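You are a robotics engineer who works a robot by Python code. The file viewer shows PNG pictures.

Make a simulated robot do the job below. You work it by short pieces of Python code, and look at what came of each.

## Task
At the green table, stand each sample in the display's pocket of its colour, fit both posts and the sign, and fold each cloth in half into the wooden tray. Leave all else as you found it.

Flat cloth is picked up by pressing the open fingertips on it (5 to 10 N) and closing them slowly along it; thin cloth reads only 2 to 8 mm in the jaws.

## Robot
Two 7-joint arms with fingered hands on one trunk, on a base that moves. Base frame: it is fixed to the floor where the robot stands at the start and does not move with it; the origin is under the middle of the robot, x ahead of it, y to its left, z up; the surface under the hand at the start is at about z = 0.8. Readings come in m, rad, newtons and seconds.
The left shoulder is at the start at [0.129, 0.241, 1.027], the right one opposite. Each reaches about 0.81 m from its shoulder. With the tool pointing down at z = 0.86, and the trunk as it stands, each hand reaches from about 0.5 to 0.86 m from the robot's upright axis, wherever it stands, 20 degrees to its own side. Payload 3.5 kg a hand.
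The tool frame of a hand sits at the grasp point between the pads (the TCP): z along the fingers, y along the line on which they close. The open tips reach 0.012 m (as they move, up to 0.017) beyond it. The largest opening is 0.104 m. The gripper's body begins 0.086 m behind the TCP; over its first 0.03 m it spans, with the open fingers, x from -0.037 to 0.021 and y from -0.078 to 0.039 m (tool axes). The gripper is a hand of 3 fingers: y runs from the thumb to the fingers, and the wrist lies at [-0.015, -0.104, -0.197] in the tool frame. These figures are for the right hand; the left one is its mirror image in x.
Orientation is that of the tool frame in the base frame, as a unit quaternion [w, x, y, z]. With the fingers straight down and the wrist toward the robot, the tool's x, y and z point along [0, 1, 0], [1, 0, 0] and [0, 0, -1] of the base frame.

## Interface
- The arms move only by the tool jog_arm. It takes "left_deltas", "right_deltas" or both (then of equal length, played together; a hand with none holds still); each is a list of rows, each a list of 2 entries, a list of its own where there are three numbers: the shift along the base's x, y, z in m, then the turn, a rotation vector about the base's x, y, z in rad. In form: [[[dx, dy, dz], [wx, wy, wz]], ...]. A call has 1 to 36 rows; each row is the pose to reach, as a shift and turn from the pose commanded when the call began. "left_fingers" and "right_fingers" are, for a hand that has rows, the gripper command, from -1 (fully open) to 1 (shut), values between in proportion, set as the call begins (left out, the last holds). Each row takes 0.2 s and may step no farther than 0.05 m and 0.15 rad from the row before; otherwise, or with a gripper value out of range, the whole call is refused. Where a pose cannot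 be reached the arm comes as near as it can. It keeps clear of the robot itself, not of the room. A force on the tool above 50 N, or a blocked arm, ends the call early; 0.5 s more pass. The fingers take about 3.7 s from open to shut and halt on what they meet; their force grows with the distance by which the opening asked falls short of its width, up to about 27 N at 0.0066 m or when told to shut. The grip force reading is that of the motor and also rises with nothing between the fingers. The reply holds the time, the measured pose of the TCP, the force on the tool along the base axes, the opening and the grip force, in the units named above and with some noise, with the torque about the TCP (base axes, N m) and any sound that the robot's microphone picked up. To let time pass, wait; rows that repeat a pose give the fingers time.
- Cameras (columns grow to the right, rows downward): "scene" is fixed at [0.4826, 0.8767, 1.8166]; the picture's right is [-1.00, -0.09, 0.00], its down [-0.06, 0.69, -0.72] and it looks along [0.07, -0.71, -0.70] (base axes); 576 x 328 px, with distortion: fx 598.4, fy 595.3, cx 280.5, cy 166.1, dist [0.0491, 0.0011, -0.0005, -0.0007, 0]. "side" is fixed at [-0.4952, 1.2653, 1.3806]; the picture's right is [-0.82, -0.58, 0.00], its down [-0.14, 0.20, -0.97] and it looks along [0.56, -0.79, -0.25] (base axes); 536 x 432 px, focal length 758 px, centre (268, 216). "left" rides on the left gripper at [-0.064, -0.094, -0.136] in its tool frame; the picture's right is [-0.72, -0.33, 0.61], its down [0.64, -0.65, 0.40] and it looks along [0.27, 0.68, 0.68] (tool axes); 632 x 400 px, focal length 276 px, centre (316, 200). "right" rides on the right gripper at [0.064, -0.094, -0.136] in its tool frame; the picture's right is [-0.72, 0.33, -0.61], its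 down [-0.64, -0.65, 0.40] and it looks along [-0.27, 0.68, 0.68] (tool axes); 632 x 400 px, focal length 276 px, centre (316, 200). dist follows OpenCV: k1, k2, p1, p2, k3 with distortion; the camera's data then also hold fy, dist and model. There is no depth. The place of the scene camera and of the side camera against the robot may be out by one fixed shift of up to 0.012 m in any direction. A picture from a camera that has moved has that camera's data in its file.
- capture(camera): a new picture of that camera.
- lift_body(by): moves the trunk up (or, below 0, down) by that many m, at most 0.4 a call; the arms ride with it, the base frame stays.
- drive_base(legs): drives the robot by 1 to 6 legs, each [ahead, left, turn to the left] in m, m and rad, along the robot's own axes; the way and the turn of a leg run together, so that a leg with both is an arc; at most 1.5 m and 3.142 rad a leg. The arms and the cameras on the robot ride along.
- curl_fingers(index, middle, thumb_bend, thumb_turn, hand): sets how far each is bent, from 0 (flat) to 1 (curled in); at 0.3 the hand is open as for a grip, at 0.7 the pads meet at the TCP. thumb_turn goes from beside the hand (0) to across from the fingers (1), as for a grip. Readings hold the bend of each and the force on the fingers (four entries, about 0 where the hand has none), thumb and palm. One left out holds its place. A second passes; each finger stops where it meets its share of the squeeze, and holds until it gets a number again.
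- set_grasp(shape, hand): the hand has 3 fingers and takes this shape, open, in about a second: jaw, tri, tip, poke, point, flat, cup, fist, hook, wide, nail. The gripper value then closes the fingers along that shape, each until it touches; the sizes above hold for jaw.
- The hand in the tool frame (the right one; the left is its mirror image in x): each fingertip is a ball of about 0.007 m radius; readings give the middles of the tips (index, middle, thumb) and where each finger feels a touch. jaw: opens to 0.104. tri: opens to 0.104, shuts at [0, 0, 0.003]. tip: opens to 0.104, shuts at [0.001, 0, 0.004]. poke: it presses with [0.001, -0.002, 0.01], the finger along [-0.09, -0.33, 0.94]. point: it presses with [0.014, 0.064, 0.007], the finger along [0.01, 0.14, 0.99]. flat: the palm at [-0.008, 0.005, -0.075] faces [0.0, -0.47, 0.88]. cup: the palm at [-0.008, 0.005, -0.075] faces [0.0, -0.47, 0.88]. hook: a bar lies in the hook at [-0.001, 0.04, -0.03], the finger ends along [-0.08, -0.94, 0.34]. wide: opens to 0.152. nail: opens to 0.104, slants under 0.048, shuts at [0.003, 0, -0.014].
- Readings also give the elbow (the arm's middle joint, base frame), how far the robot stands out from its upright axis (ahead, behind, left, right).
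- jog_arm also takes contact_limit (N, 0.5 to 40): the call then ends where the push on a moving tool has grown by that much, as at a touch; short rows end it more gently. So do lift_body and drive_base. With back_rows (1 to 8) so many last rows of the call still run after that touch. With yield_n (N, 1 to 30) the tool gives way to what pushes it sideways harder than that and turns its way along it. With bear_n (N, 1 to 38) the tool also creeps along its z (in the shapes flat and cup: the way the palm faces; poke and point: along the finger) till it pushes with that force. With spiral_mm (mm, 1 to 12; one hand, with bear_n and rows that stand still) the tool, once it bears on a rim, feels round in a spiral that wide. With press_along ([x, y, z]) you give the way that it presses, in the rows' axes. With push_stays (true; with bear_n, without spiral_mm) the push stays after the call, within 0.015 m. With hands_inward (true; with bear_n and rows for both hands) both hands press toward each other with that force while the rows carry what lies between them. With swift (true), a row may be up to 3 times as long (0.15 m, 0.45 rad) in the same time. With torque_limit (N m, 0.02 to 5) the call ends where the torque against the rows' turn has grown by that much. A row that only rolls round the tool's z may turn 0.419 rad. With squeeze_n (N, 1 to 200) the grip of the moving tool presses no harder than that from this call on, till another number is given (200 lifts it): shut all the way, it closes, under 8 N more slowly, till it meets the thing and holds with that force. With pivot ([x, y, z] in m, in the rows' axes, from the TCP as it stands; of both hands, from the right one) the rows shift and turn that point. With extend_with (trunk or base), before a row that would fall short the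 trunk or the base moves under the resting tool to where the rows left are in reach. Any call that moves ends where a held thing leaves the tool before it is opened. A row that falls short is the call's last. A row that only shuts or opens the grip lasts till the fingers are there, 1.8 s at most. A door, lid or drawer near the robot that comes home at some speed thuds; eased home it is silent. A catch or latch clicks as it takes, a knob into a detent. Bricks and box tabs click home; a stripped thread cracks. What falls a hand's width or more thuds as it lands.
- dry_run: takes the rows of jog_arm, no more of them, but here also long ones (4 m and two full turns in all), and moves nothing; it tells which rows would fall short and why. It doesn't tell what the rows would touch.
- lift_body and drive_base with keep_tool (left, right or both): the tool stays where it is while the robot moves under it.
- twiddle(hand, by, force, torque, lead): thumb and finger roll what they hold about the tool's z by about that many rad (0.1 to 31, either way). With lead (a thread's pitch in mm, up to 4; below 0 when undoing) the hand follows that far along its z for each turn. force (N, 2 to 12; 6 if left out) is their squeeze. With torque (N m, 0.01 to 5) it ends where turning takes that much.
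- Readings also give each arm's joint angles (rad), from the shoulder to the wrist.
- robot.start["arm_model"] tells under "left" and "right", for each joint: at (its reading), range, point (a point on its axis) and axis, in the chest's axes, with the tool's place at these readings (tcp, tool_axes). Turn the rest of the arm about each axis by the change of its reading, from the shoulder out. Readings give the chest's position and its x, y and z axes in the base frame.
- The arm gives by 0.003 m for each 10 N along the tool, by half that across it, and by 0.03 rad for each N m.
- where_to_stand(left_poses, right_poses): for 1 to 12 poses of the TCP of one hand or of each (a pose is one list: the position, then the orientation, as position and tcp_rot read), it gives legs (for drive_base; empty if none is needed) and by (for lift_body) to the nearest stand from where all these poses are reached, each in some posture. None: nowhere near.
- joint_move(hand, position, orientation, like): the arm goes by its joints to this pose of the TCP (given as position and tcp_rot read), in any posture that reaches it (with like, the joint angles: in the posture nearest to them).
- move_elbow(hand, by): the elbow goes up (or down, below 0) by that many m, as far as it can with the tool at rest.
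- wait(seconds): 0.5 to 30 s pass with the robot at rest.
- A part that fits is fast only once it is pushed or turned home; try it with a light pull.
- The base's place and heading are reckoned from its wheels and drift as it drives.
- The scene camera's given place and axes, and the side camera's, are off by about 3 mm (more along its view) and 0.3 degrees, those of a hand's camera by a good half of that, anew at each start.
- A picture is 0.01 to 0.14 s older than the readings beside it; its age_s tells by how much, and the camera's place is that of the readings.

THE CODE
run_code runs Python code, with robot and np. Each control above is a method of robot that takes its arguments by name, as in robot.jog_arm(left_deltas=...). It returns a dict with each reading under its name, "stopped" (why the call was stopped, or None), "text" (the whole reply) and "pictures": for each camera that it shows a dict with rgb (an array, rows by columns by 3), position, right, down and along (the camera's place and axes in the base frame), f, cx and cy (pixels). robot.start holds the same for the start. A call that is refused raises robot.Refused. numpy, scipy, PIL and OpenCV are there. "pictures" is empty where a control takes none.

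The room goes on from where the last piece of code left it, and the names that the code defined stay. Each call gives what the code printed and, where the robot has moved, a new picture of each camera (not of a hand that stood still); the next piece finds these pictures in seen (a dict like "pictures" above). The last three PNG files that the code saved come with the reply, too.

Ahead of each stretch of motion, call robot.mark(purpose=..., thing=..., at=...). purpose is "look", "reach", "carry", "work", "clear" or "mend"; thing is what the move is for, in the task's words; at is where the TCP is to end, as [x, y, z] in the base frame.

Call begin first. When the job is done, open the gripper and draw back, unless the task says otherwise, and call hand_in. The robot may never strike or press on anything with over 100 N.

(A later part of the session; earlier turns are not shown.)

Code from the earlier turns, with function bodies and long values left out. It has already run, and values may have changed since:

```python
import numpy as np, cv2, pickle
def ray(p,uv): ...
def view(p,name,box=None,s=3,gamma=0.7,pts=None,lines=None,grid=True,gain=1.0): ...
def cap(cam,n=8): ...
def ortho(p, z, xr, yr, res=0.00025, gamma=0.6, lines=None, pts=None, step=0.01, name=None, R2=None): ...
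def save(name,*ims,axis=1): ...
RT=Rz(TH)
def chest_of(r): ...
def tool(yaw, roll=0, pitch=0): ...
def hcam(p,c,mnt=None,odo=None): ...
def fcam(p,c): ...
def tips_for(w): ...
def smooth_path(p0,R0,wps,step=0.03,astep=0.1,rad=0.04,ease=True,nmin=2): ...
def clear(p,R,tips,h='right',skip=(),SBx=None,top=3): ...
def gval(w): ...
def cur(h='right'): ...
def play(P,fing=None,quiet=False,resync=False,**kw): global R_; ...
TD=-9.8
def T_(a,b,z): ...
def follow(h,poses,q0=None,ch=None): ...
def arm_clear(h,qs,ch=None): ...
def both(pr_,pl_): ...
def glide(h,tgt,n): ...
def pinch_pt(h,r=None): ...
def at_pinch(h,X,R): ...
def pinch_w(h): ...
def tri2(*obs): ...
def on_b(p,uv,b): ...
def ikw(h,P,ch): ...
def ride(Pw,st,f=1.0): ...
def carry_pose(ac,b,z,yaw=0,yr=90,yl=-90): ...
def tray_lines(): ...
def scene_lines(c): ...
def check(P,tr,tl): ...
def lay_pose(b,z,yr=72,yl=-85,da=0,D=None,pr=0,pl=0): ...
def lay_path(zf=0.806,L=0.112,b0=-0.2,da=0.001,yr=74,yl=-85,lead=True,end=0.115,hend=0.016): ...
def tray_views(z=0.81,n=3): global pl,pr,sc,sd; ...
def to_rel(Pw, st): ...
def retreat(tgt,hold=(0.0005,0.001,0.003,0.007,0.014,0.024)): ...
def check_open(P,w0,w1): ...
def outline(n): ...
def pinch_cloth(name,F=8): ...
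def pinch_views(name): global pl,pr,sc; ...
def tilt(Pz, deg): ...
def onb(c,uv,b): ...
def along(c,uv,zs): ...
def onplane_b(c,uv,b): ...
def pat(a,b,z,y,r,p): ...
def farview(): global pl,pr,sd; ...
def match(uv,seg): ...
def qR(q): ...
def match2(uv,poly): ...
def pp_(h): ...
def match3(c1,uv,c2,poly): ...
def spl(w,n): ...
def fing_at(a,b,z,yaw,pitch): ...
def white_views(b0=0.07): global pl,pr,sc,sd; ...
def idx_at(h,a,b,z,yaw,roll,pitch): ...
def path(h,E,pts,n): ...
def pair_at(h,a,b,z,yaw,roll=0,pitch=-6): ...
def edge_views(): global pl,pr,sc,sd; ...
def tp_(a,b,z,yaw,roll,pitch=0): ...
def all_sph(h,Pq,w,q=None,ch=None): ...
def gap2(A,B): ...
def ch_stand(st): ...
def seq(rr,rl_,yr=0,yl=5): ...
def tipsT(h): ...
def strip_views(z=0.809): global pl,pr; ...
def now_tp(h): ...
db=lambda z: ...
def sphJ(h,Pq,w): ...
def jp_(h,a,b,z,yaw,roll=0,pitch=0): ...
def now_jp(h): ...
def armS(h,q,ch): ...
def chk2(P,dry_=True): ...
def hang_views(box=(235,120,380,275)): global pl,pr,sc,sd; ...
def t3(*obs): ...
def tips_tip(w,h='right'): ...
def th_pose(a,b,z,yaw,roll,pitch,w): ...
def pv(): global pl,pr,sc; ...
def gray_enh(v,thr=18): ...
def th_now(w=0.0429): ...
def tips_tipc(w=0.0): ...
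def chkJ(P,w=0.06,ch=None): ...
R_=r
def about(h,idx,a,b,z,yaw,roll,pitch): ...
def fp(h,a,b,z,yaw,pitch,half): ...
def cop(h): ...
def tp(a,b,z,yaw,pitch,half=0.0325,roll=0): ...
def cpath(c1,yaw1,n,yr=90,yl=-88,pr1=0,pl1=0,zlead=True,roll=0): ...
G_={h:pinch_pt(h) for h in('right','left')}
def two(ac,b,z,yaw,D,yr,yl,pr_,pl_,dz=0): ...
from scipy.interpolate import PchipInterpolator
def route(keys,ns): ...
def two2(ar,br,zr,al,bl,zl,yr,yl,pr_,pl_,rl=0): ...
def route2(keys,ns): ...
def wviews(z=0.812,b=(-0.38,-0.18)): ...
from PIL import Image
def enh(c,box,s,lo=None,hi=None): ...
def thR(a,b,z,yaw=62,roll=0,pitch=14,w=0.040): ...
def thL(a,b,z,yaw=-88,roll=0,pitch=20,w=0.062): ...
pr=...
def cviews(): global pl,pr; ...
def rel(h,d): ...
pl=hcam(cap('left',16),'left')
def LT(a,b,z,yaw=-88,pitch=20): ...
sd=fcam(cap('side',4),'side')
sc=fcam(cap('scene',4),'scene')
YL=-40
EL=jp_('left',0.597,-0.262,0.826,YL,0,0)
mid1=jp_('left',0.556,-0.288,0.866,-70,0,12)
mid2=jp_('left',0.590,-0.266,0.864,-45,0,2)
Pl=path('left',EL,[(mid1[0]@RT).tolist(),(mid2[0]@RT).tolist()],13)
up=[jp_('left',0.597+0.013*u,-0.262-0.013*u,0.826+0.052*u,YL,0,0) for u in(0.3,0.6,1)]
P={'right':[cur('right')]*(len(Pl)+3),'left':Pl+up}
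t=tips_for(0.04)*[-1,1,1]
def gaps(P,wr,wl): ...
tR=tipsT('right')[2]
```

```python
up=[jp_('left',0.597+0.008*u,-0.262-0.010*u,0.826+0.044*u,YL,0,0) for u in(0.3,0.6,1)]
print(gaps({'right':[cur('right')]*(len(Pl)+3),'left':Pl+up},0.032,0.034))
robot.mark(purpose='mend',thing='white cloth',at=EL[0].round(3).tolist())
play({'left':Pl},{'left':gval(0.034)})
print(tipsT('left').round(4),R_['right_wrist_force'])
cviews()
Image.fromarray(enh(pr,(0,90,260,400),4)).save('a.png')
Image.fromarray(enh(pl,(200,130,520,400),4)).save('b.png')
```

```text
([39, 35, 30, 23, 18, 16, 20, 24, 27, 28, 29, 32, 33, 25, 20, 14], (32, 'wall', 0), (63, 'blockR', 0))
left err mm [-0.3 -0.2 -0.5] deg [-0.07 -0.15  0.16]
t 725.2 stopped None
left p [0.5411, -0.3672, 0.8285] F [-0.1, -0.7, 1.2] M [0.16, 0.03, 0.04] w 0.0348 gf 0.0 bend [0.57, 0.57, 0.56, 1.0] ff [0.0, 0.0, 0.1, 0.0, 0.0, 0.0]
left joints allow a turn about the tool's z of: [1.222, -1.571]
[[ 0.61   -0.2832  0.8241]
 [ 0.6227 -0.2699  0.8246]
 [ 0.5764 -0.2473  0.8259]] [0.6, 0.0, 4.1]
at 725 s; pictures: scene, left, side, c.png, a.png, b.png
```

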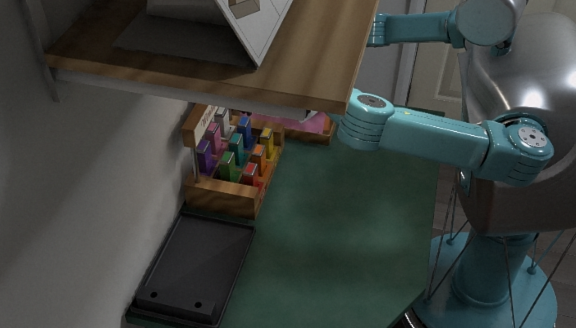

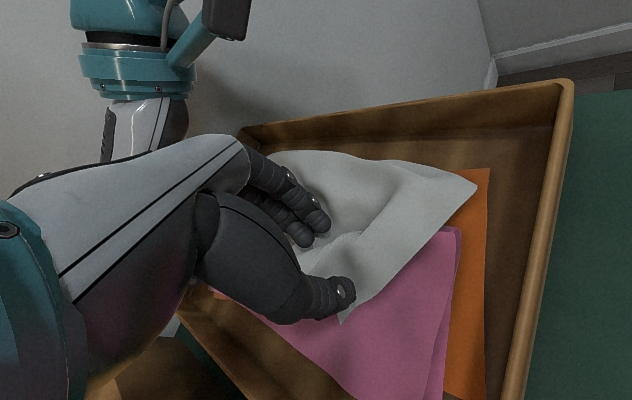

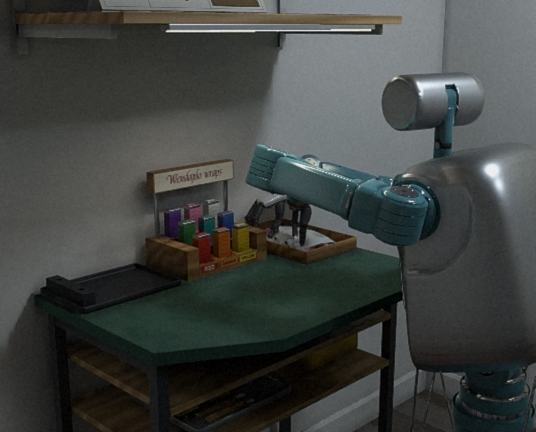

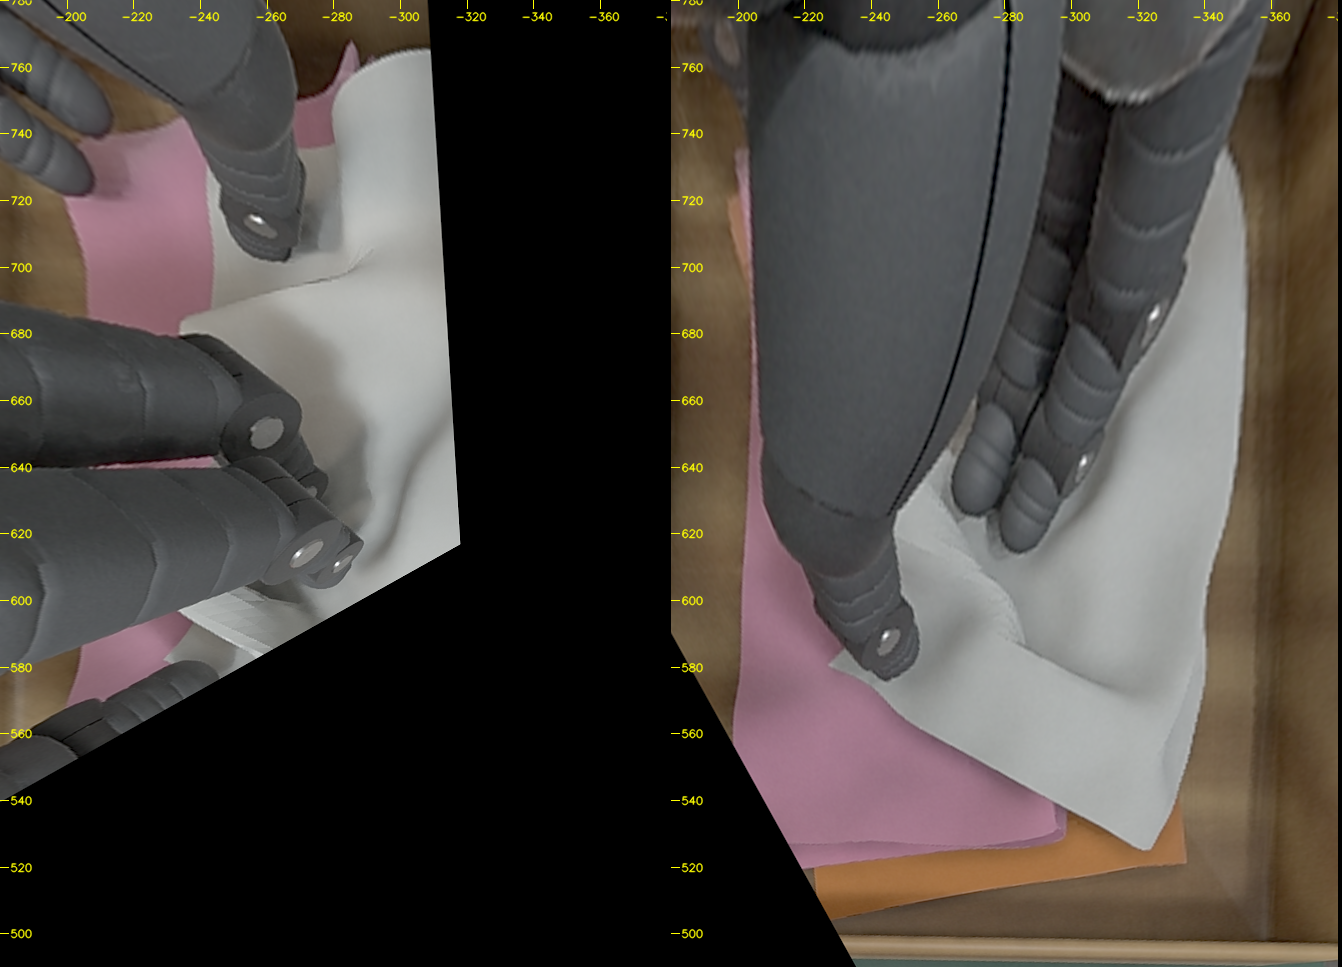

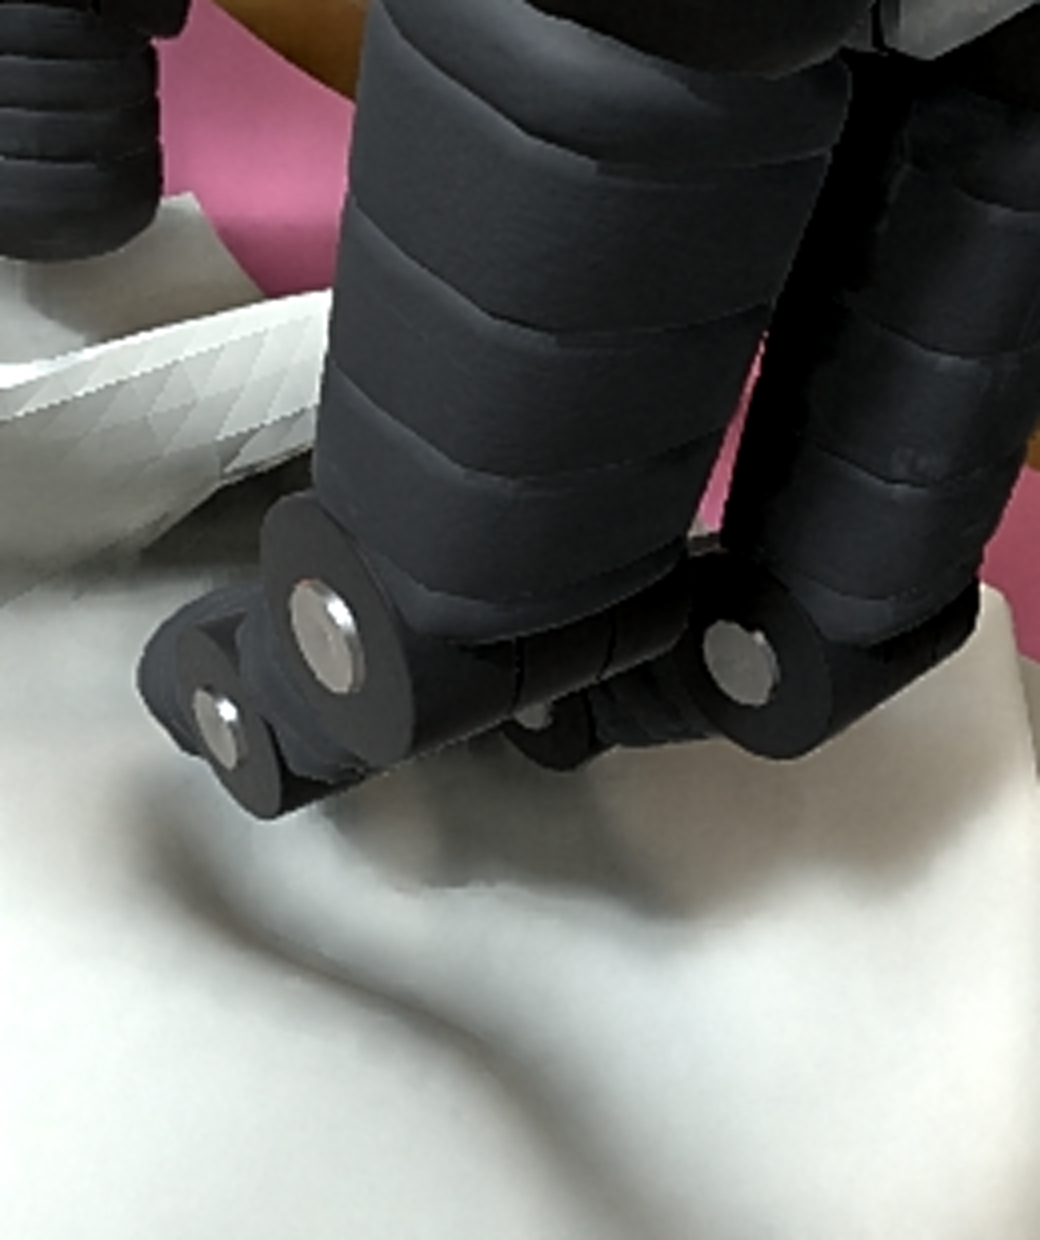

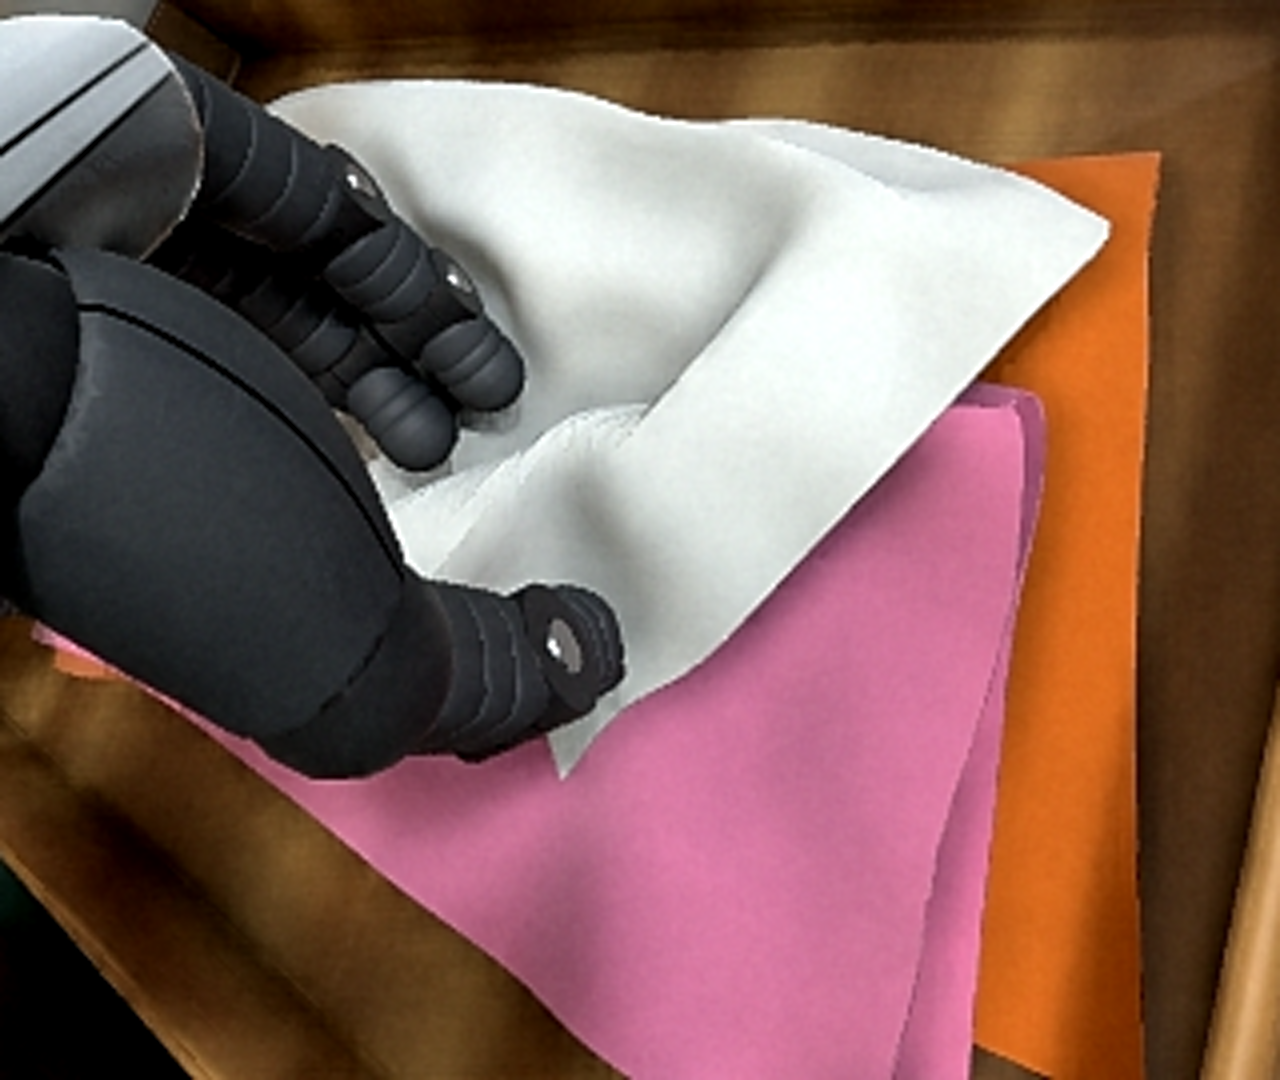

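```python
robot.mark(purpose='mend',thing='white cloth',at=up[-1][0].round(3).tolist())
play({'left':[EL]*7},{'left':1},squeeze_n=15)
print(tipsT('left').round(4))
if R_['left_grip_force']>8:
    up=[jp_('left',0.597+0.008*u,-0.262-0.010*u,0.826+0.044*u,YL,0,0) for u in(0.05,0.2,0.42,0.66,0.87,1)]
    play({'left':up})
    print(tipsT('left').round(4),R_['right_wrist_force'])
cviews(); sd=fcam(cap('side',4),'side')
Image.fromarray(enh(pr,(0,20,260,400),3)).save('a.png')
Image.fromarray(enh(pl,(200,130,520,400),4)).save('b.png')
save('c.png',view(sd,None,(260,205,360,265),s=11,gamma=0.5))
```

```text
left err mm [-0.5 -0.  -0.3] deg [-0.03 -0.25  0.05]
t 729.0 stopped None
left p [0.5409, -0.367, 0.8287] F [0.3, 0.2, 0.6] M [0.08, 0.0, 0.01] w 0.0 gf 14.9 bend [0.7, 0.72, 0.7, 1.0] ff [0.1, 0.0, 0.0, 0.1, 0.0, 0.0]
left joints allow a turn about the tool's z of: [1.222, -1.571]
[[ 0.5956 -0.2658  0.8252]
 [ 0.6016 -0.2532  0.8258]
 [ 0.5884 -0.2555  0.8241]]
left err mm [-0.2  0.1 -0.7] deg [-0.07 -0.15  0.05]
t 730.9 stopped None
left p [0.5474, -0.3781, 0.8723] F [-0.3, -0.3, -0.1] M [0.03, -0.02, 0.03] w 0.0 gf 15.1 bend [0.7, 0.72, 0.7, 1.0] ff [0.0, 0.0, 0.1, 0.0, 0.0, 0.0]
left joints allow a turn about the tool's z of: [1.047, -1.396]
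[[ 0.6039 -0.2756  0.8688]
 [ 0.6099 -0.263   0.8694]
 [ 0.5967 -0.2654  0.8677]] [0.9, -0.1, 4.2]
at 731 s; pictures: scene, left, side, a.png, b.png, c.png
```

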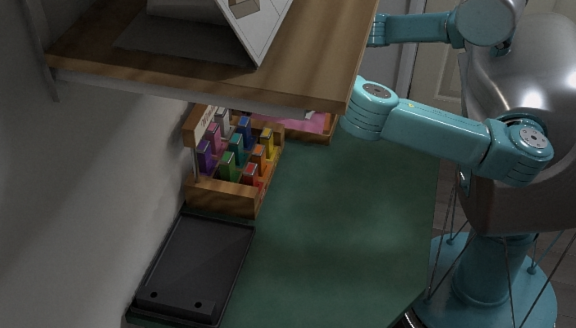

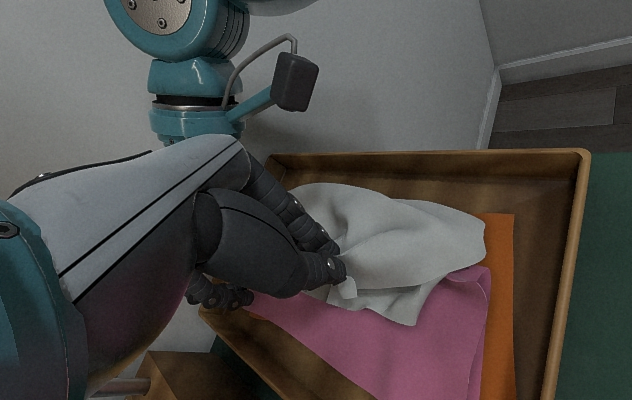

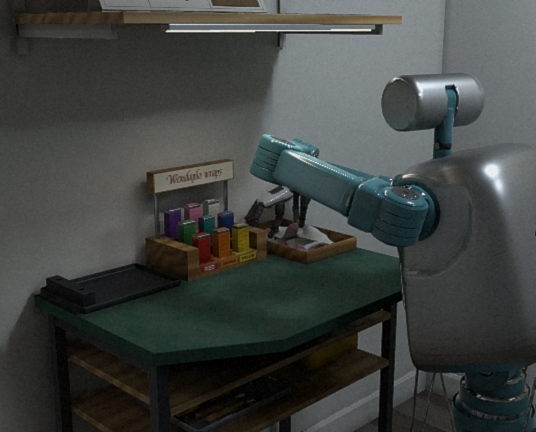

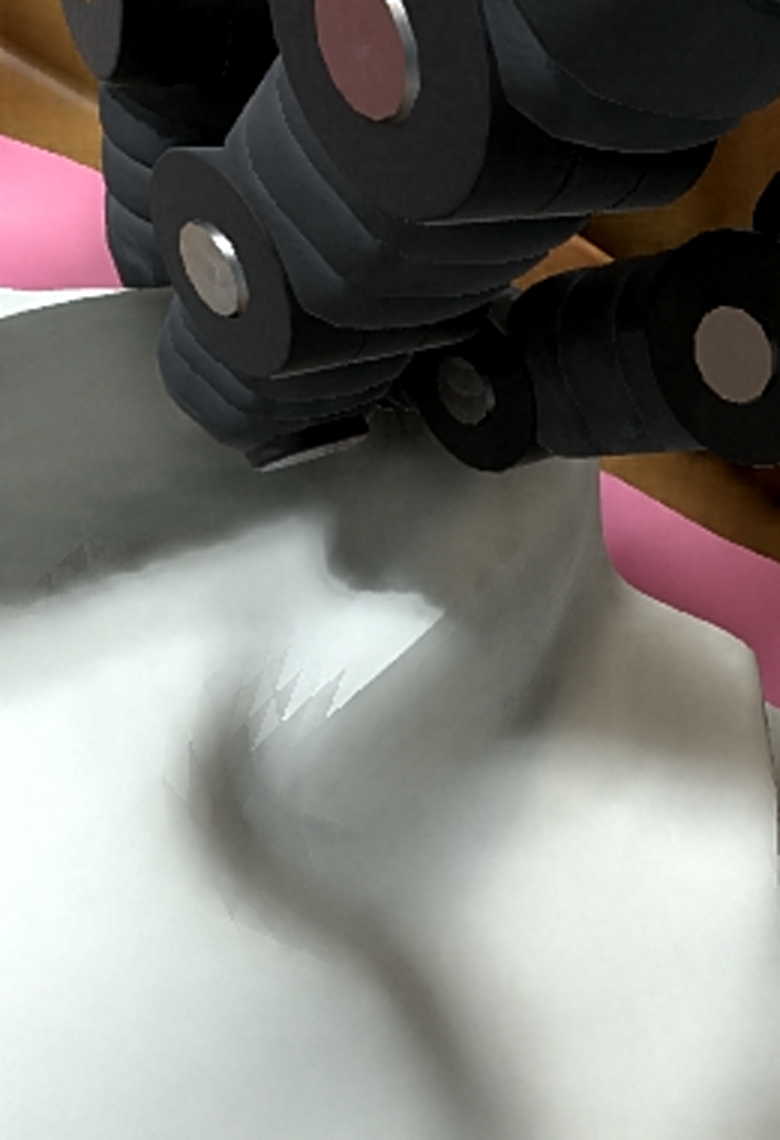

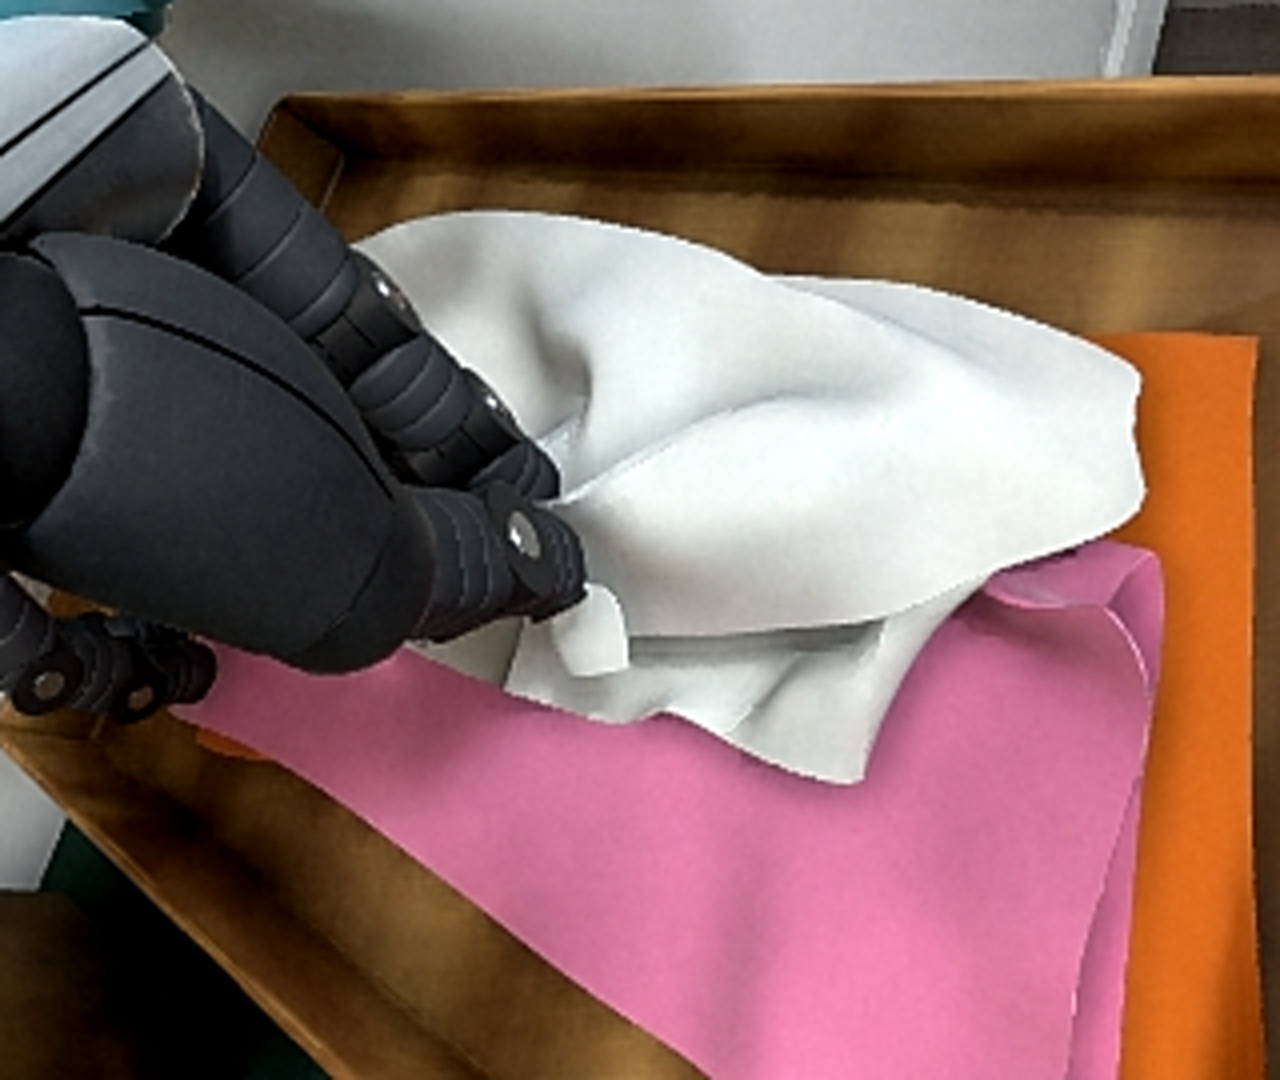

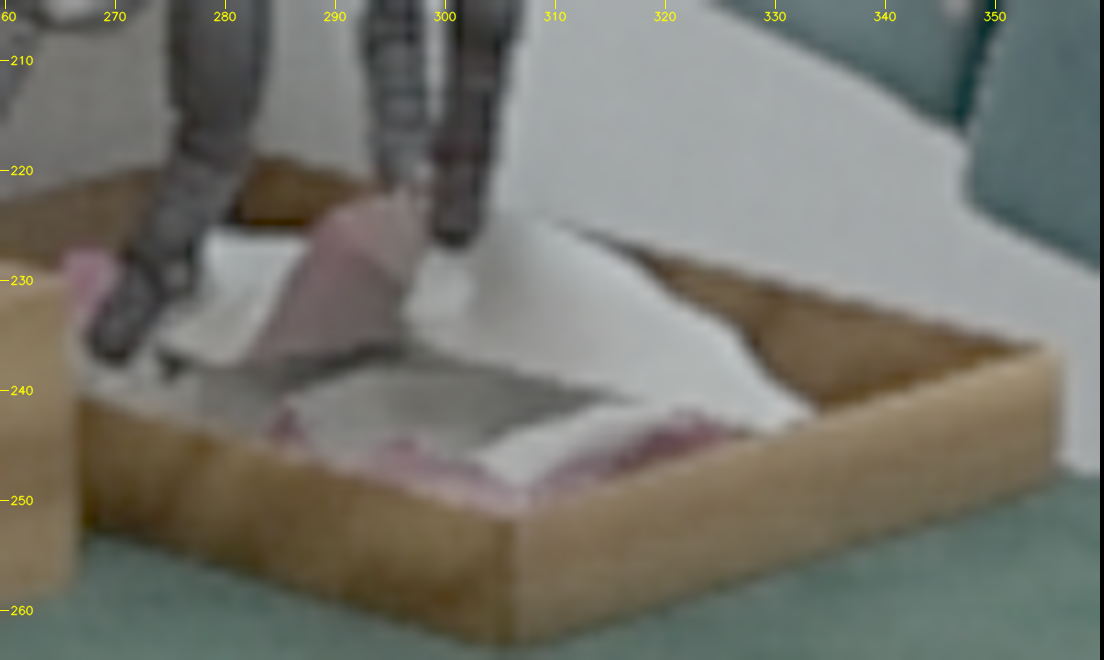

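```python
def onz(c,uv,z):
    o_,d_=ray(c,uv); return ((o_+d_*(z-o_[2])/d_[2])@RT).round(4)
for n_,uv in(('bottom corner',(415.5,325.5)),('tunnel',(366,308)),('edge',(355,310.5)),('lobe',(326,303)),('side edge',(430,289)),('side edge2',(447,273))):
    print(n_,onz(pl,uv,0.811),onz(pl,uv,0.818))
print('top corner',t3((pl,(357,297.5)),(sd,(297.5,234))),t3((pl,(343,299)),(sd,(297.5,234))))
print('bottom corner',t3((pl,(415.5,325.5)),(sd,(306,248.5))),t3((pl,(415.5,325.5)),(sd,(304,247))))
save('a.png',ortho(pl,0.811,(0.49,0.68),(-0.37,-0.18),res=0.0002,R2=RT,step=0.01))
Image.fromarray(enh(pl,(320,200,500,340),8)).save('b.png')
```

```text
bottom corner [ 0.5629 -0.2509  0.811 ] [ 0.5603 -0.2513  0.818 ]
tunnel [ 0.6009 -0.2485  0.811 ] [ 0.597 -0.249  0.818]
edge [ 0.6092 -0.2436  0.811 ] [ 0.605  -0.2442  0.818 ]
lobe [ 0.6376 -0.2394  0.811 ] [ 0.6324 -0.2401  0.818 ]
side edge [ 0.5597 -0.2764  0.811 ] [ 0.5572 -0.2758  0.818 ]
side edge2 [ 0.5517 -0.2897  0.811 ] [ 0.5496 -0.2887  0.818 ]
top corner (array([ 0.5949, -0.2527,  0.8426]), [[-4.7, 0.8], [1.1, 0.6]]) (array([ 0.5987, -0.2508,  0.8447]), [[2.2, -0.3], [-0.4, -0.3]])
bottom corner (array([ 0.564 , -0.2501,  0.811 ]), [[-2.0, 0.4], [0.5, 0.2]]) (array([ 0.5656, -0.2485,  0.814 ]), [[-6.7, 1.6], [1.6, 0.6]])
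at 731 s; pictures: a.png, b.png
```

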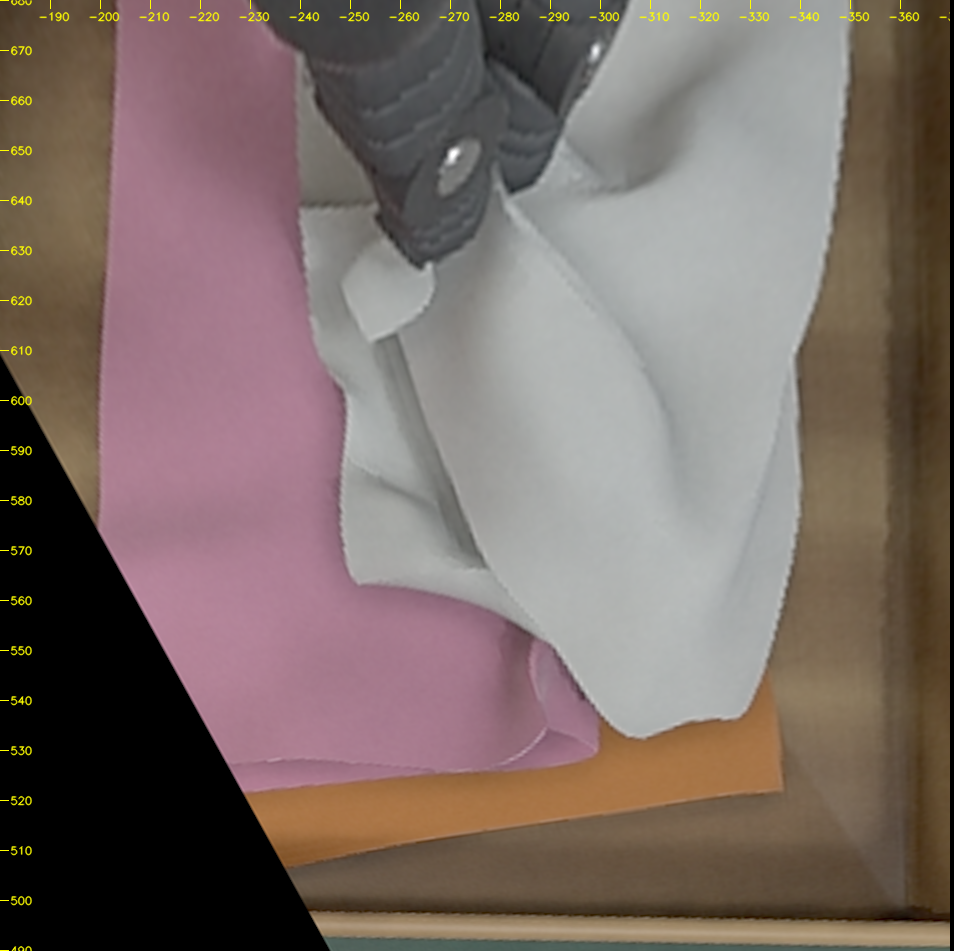

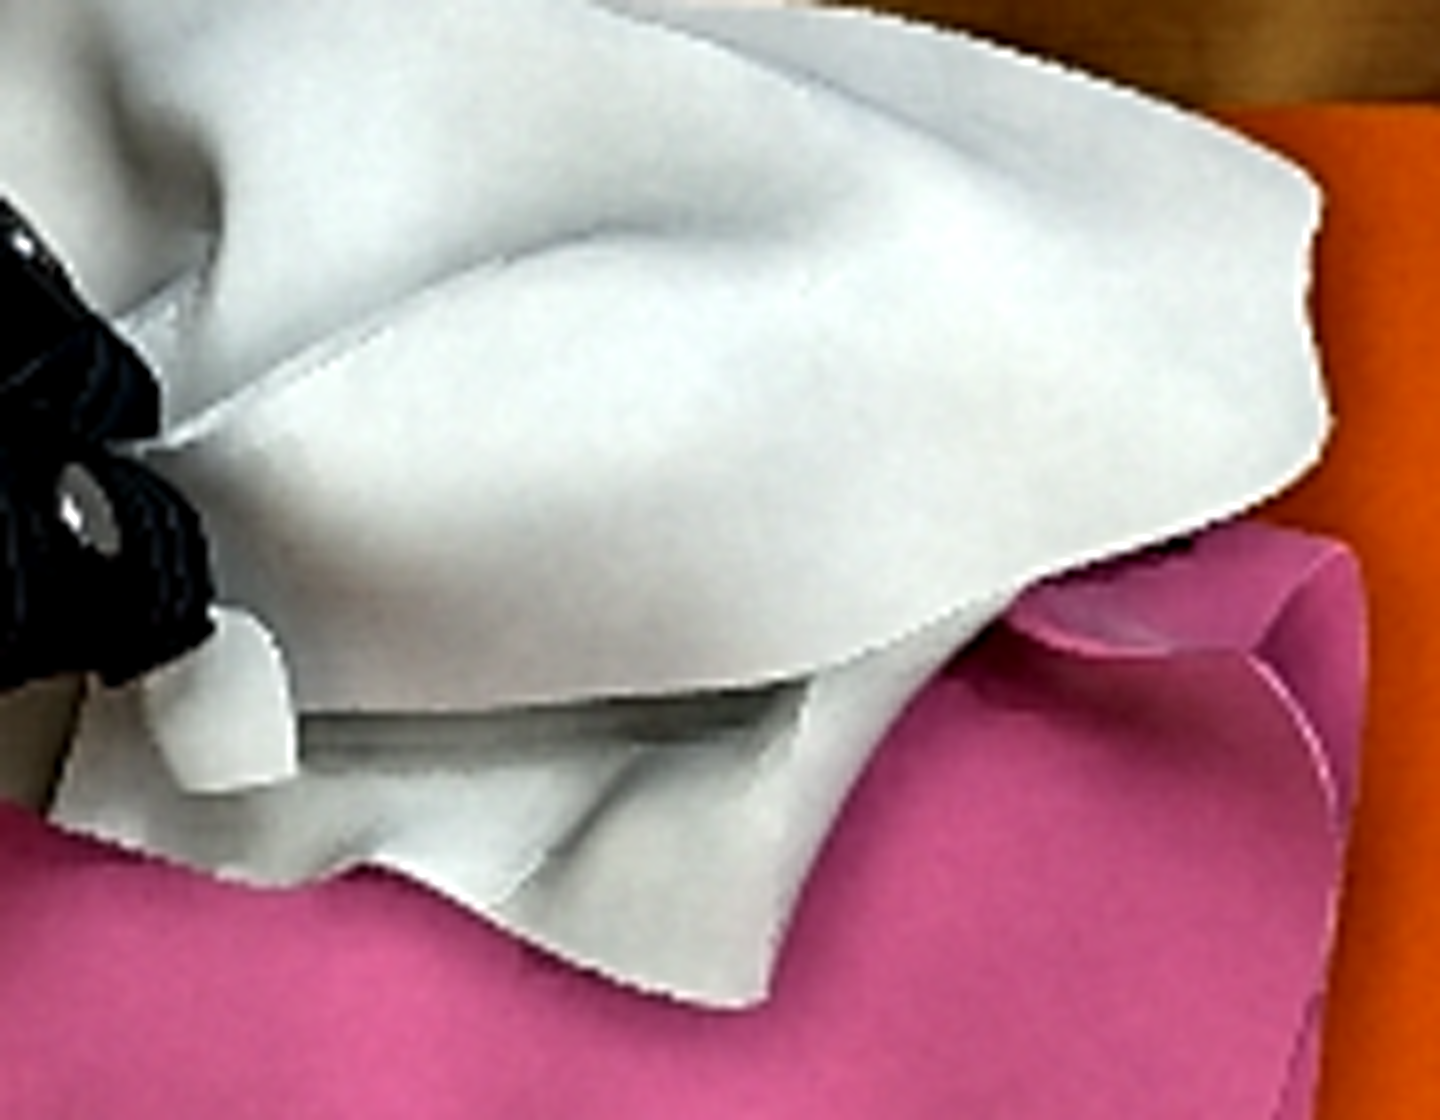

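```python
G_['left']=pinch_pt('left'); print(pinch_w('left')@RT)
for tgt in((0.640,-0.275,0.830),(0.652,-0.278,0.830)):
  for yl in(-25,-40,-55):
    for pt in(0,15,28):
        E=at_pinch('left',T_(*tgt),tool(TD+yl,0,pt)); Ls=glide('left',E,5)
        g=gaps({'right':[cur('right')]*5,'left':Ls},0.032,0.02)
        print(tgt,yl,pt,g[0],g[2],round(max(e for q,e in follow('left',Ls)),4),clear(*E,tips_for(0.03)*[-1,1,1],'left',skip=('table',),top=1))
```

```text
[ 0.6019 -0.2674  0.8691]
(0.64, -0.275, 0.83) -25 0 [13, 5, -5, -11, -11] (97, 'blockR', 4) 0.0 [(53.7, 'trayR', 'index1')]
(0.64, -0.275, 0.83) -25 15 [15, 10, 6, 3, 0] (80, 'blockR', 4) 0.0001 [(57.2, 'trayR', 'index1')]
(0.64, -0.275, 0.83) -25 28 [16, 14, 14, 12, 10] (57, 'trayF', 4) 0.0001 [(61.4, 'trayR', 'index1')]
(0.64, -0.275, 0.83) -40 0 [13, 5, -5, -10, -10] (88, 'blockR', 4) 0.0 [(46.8, 'trayR', 'index1')]
(0.64, -0.275, 0.83) -40 15 [15, 10, 6, 3, 3] (62, 'blockR', 4) 0.0001 [(51.5, 'trayR', 'index1')]
(0.64, -0.275, 0.83) -40 28 [16, 14, 13, 13, 11] (44, 'blockR', 4) 0.0 [(51.1, 'blockR', 'flange')]
(0.64, -0.275, 0.83) -55 0 [14, 6, -3, -8, -8] (83, 'blockR', 4) 0.0001 [(42.2, 'trayR', 'index1')]
(0.64, -0.275, 0.83) -55 15 [15, 10, 6, 4, 3] (50, 'blockR', 4) 0.0 [(47.8, 'trayR', 'index1')]
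(0.64, -0.275, 0.83) -55 28 [16, 14, 13, 14, 14] (22, 'blockR', 4) 0.0001 [(30.1, 'blockR', 'flange')]
(0.652, -0.278, 0.83) -25 0 [12, 1, -13, -18, -19] (98, 'blockR', 4) 0.0 [(50.7, 'trayR', 'index1')]
(0.652, -0.278, 0.83) -25 15 [13, 6, -2, -8, -12] (78, 'blockR', 4) 0.0001 [(54.3, 'trayR', 'index1')]
(0.652, -0.278, 0.83) -25 28 [15, 10, 6, 1, -2] (59, 'trayL', 4) 0.0001 [(58.6, 'trayR', 'index1')]
(0.652, -0.278, 0.83) -40 0 [12, 1, -13, -18, -18] (90, 'blockR', 4) 0.0 [(43.9, 'trayR', 'index1')]
(0.652, -0.278, 0.83) -40 15 [13, 6, -2, -7, -9] (60, 'blockR', 4) 0.0 [(48.6, 'trayR', 'index1')]
(0.652, -0.278, 0.83) -40 28 [15, 10, 6, 3, 0] (38, 'blockR', 4) 0.0 [(47.0, 'blockR', 'flange')]
(0.652, -0.278, 0.83) -55 0 [12, 2, -11, -16, -17] (78, 'sign', 4) 0.0001 [(39.3, 'trayR', 'index1')]
(0.652, -0.278, 0.83) -55 15 [14, 6, -2, -7, -9] (50, 'blockR', 4) 0.0001 [(44.9, 'trayR', 'index1')]
(0.652, -0.278, 0.83) -55 28 [15, 10, 6, 4, 4] (19, 'blockR', 4) 0.0001 [(28.1, 'blockR', 'flange')]
at 731 s; pictures: none, as the robot has not moved
```

```python
tR=tipsT('right')[2]
ER=about('right',2,0.675,-0.405,0.925,70,0,8)
Pr=[about('right',2,tR[0],tR[1]+0.001,z,72,0,15) for z in(0.819,0.830,0.848)]
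p_,R0=Pr[-1]; Pr+=smooth_path(p_,R0,[(p_+T_(-0.004,-0.012,0.035),R0,0.03),ER],step=0.03,ease=False)
nR=len(Pr)
def LP(a,b,z,yl=-40,pt=0): return at_pinch('left',T_(a,b,z),tool(TD+yl,0,pt))
X0=pinch_w('left')@RT
keysL=np.array([[*X0,-40,0],[X0[0]+0.002,X0[1],X0[2]-0.003,-40,-1],[0.615,-0.269,0.848,-36,-6],[0.640,-0.274,0.835,-32,-8],[0.654,-0.277,0.830,-30,-8]])
f=PchipInterpolator([0,1,4,7,9],keysL)
Pl=[cur('left')]*(nR-3)+[LP(*f(i)) for i in range(1,10)]
Pr+=[Pr[-1]]*(len(Pl)-len(Pr))
P={'right':Pr,'left':Pl}; print(nR,len(Pl)); print(gaps(P,0.032,0.005)); print(chkJ(P,0.032))
```

```text
9 15
([16, 16, 18, 31, 36, 39, 34, 37, 51, 46, 41, 35, 32, 31, 31], (32, 'wall', 0), (97, 'sign', 14))
gap 15 ik 0.0 0.0 [ 1.61  0.76 -0.79  1.33  1.66 -1.43 -0.58] [ 2.02 -0.24 -1.81  0.78  1.68 -1.    0.38] (32, 'wall', 0) (97, 'sign', 14)
((23.6, 'trayL', 'index1'), 0) ((46.3, 'trayR', 'index1'), 14)
every row is in reach
True
at 731 s; pictures: scene, side
```

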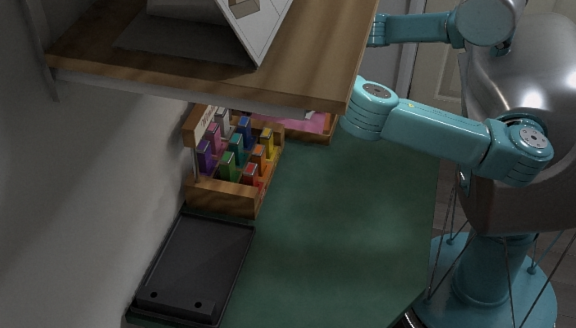

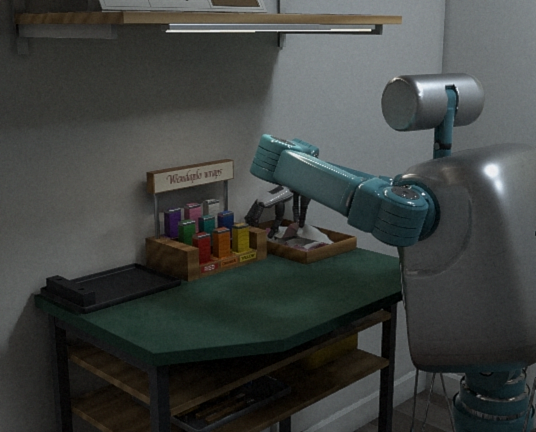

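```python
keysL[3][:3]=[0.636,-0.279,0.835]; keysL[4][:3]=[0.648,-0.284,0.831]
f=PchipInterpolator([0,1,4,7,9],keysL)
Pl=[cur('left')]*(nR-3)+[LP(*f(i)) for i in range(1,10)]
P={'right':Pr,'left':Pl}
if chkJ(P,0.032):
    robot.mark(purpose='mend',thing='white cloth',at=Pl[-1][0].round(3).tolist())
    play(P,resync=True)
    pr=hcam(cap('right',6),'right'); pl=hcam(cap('left',6),'left')
    save('a.png',*[ortho(c,0.812,(0.49,0.78),(-0.37,-0.18),res=0.0003,R2=RT,step=0.02) for c in(pr,pl)])
    Image.fromarray(enh(pl,(260,150,560,400),4.5)).save('b.png')
```

```text
gap 15 ik 0.0 0.0 [ 1.61  0.76 -0.79  1.33  1.66 -1.43 -0.58] [ 2.03 -0.25 -1.81  0.8   1.67 -1.    0.41] (32, 'wall', 0) (106, 'sign', 14)
((23.6, 'trayL', 'index1'), 0) ((39.8, 'trayR', 'index1'), 14)
every row is in reach
right err mm [-0.1  1.  -2.1] deg [ 0.39  0.27 -0.16]
left err mm [-0.2 -0.  -1.2] deg [ 0.06 -0.18  0.21]
t 734.4 stopped None
right p [0.6055, -0.4981, 0.9293] F [0.6, 0.3, 0.4] M [-0.07, 0.07, 0.02] w 0.0315 gf 0.0 bend [0.58, 0.58, 0.58, 1.0] ff [0.0, 0.0, 0.1, 0.1, 0.0, 0.0]
left p [0.5913, -0.4025, 0.8329] F [-0.4, 0.1, 1.3] M [0.01, 0.03, -0.01] w 0.0 gf 15.3 bend [0.7, 0.72, 0.7, 1.0] ff [0.0, 0.0, 0.0, 0.0, 0.0, 0.0]
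left joints allow a turn about the tool's z of: [0.524, -0.524] | right joints allow a turn about the tool's z of: [3.316, -0.873]
at 734 s; pictures: scene, right, left, side, a.png, b.png
```

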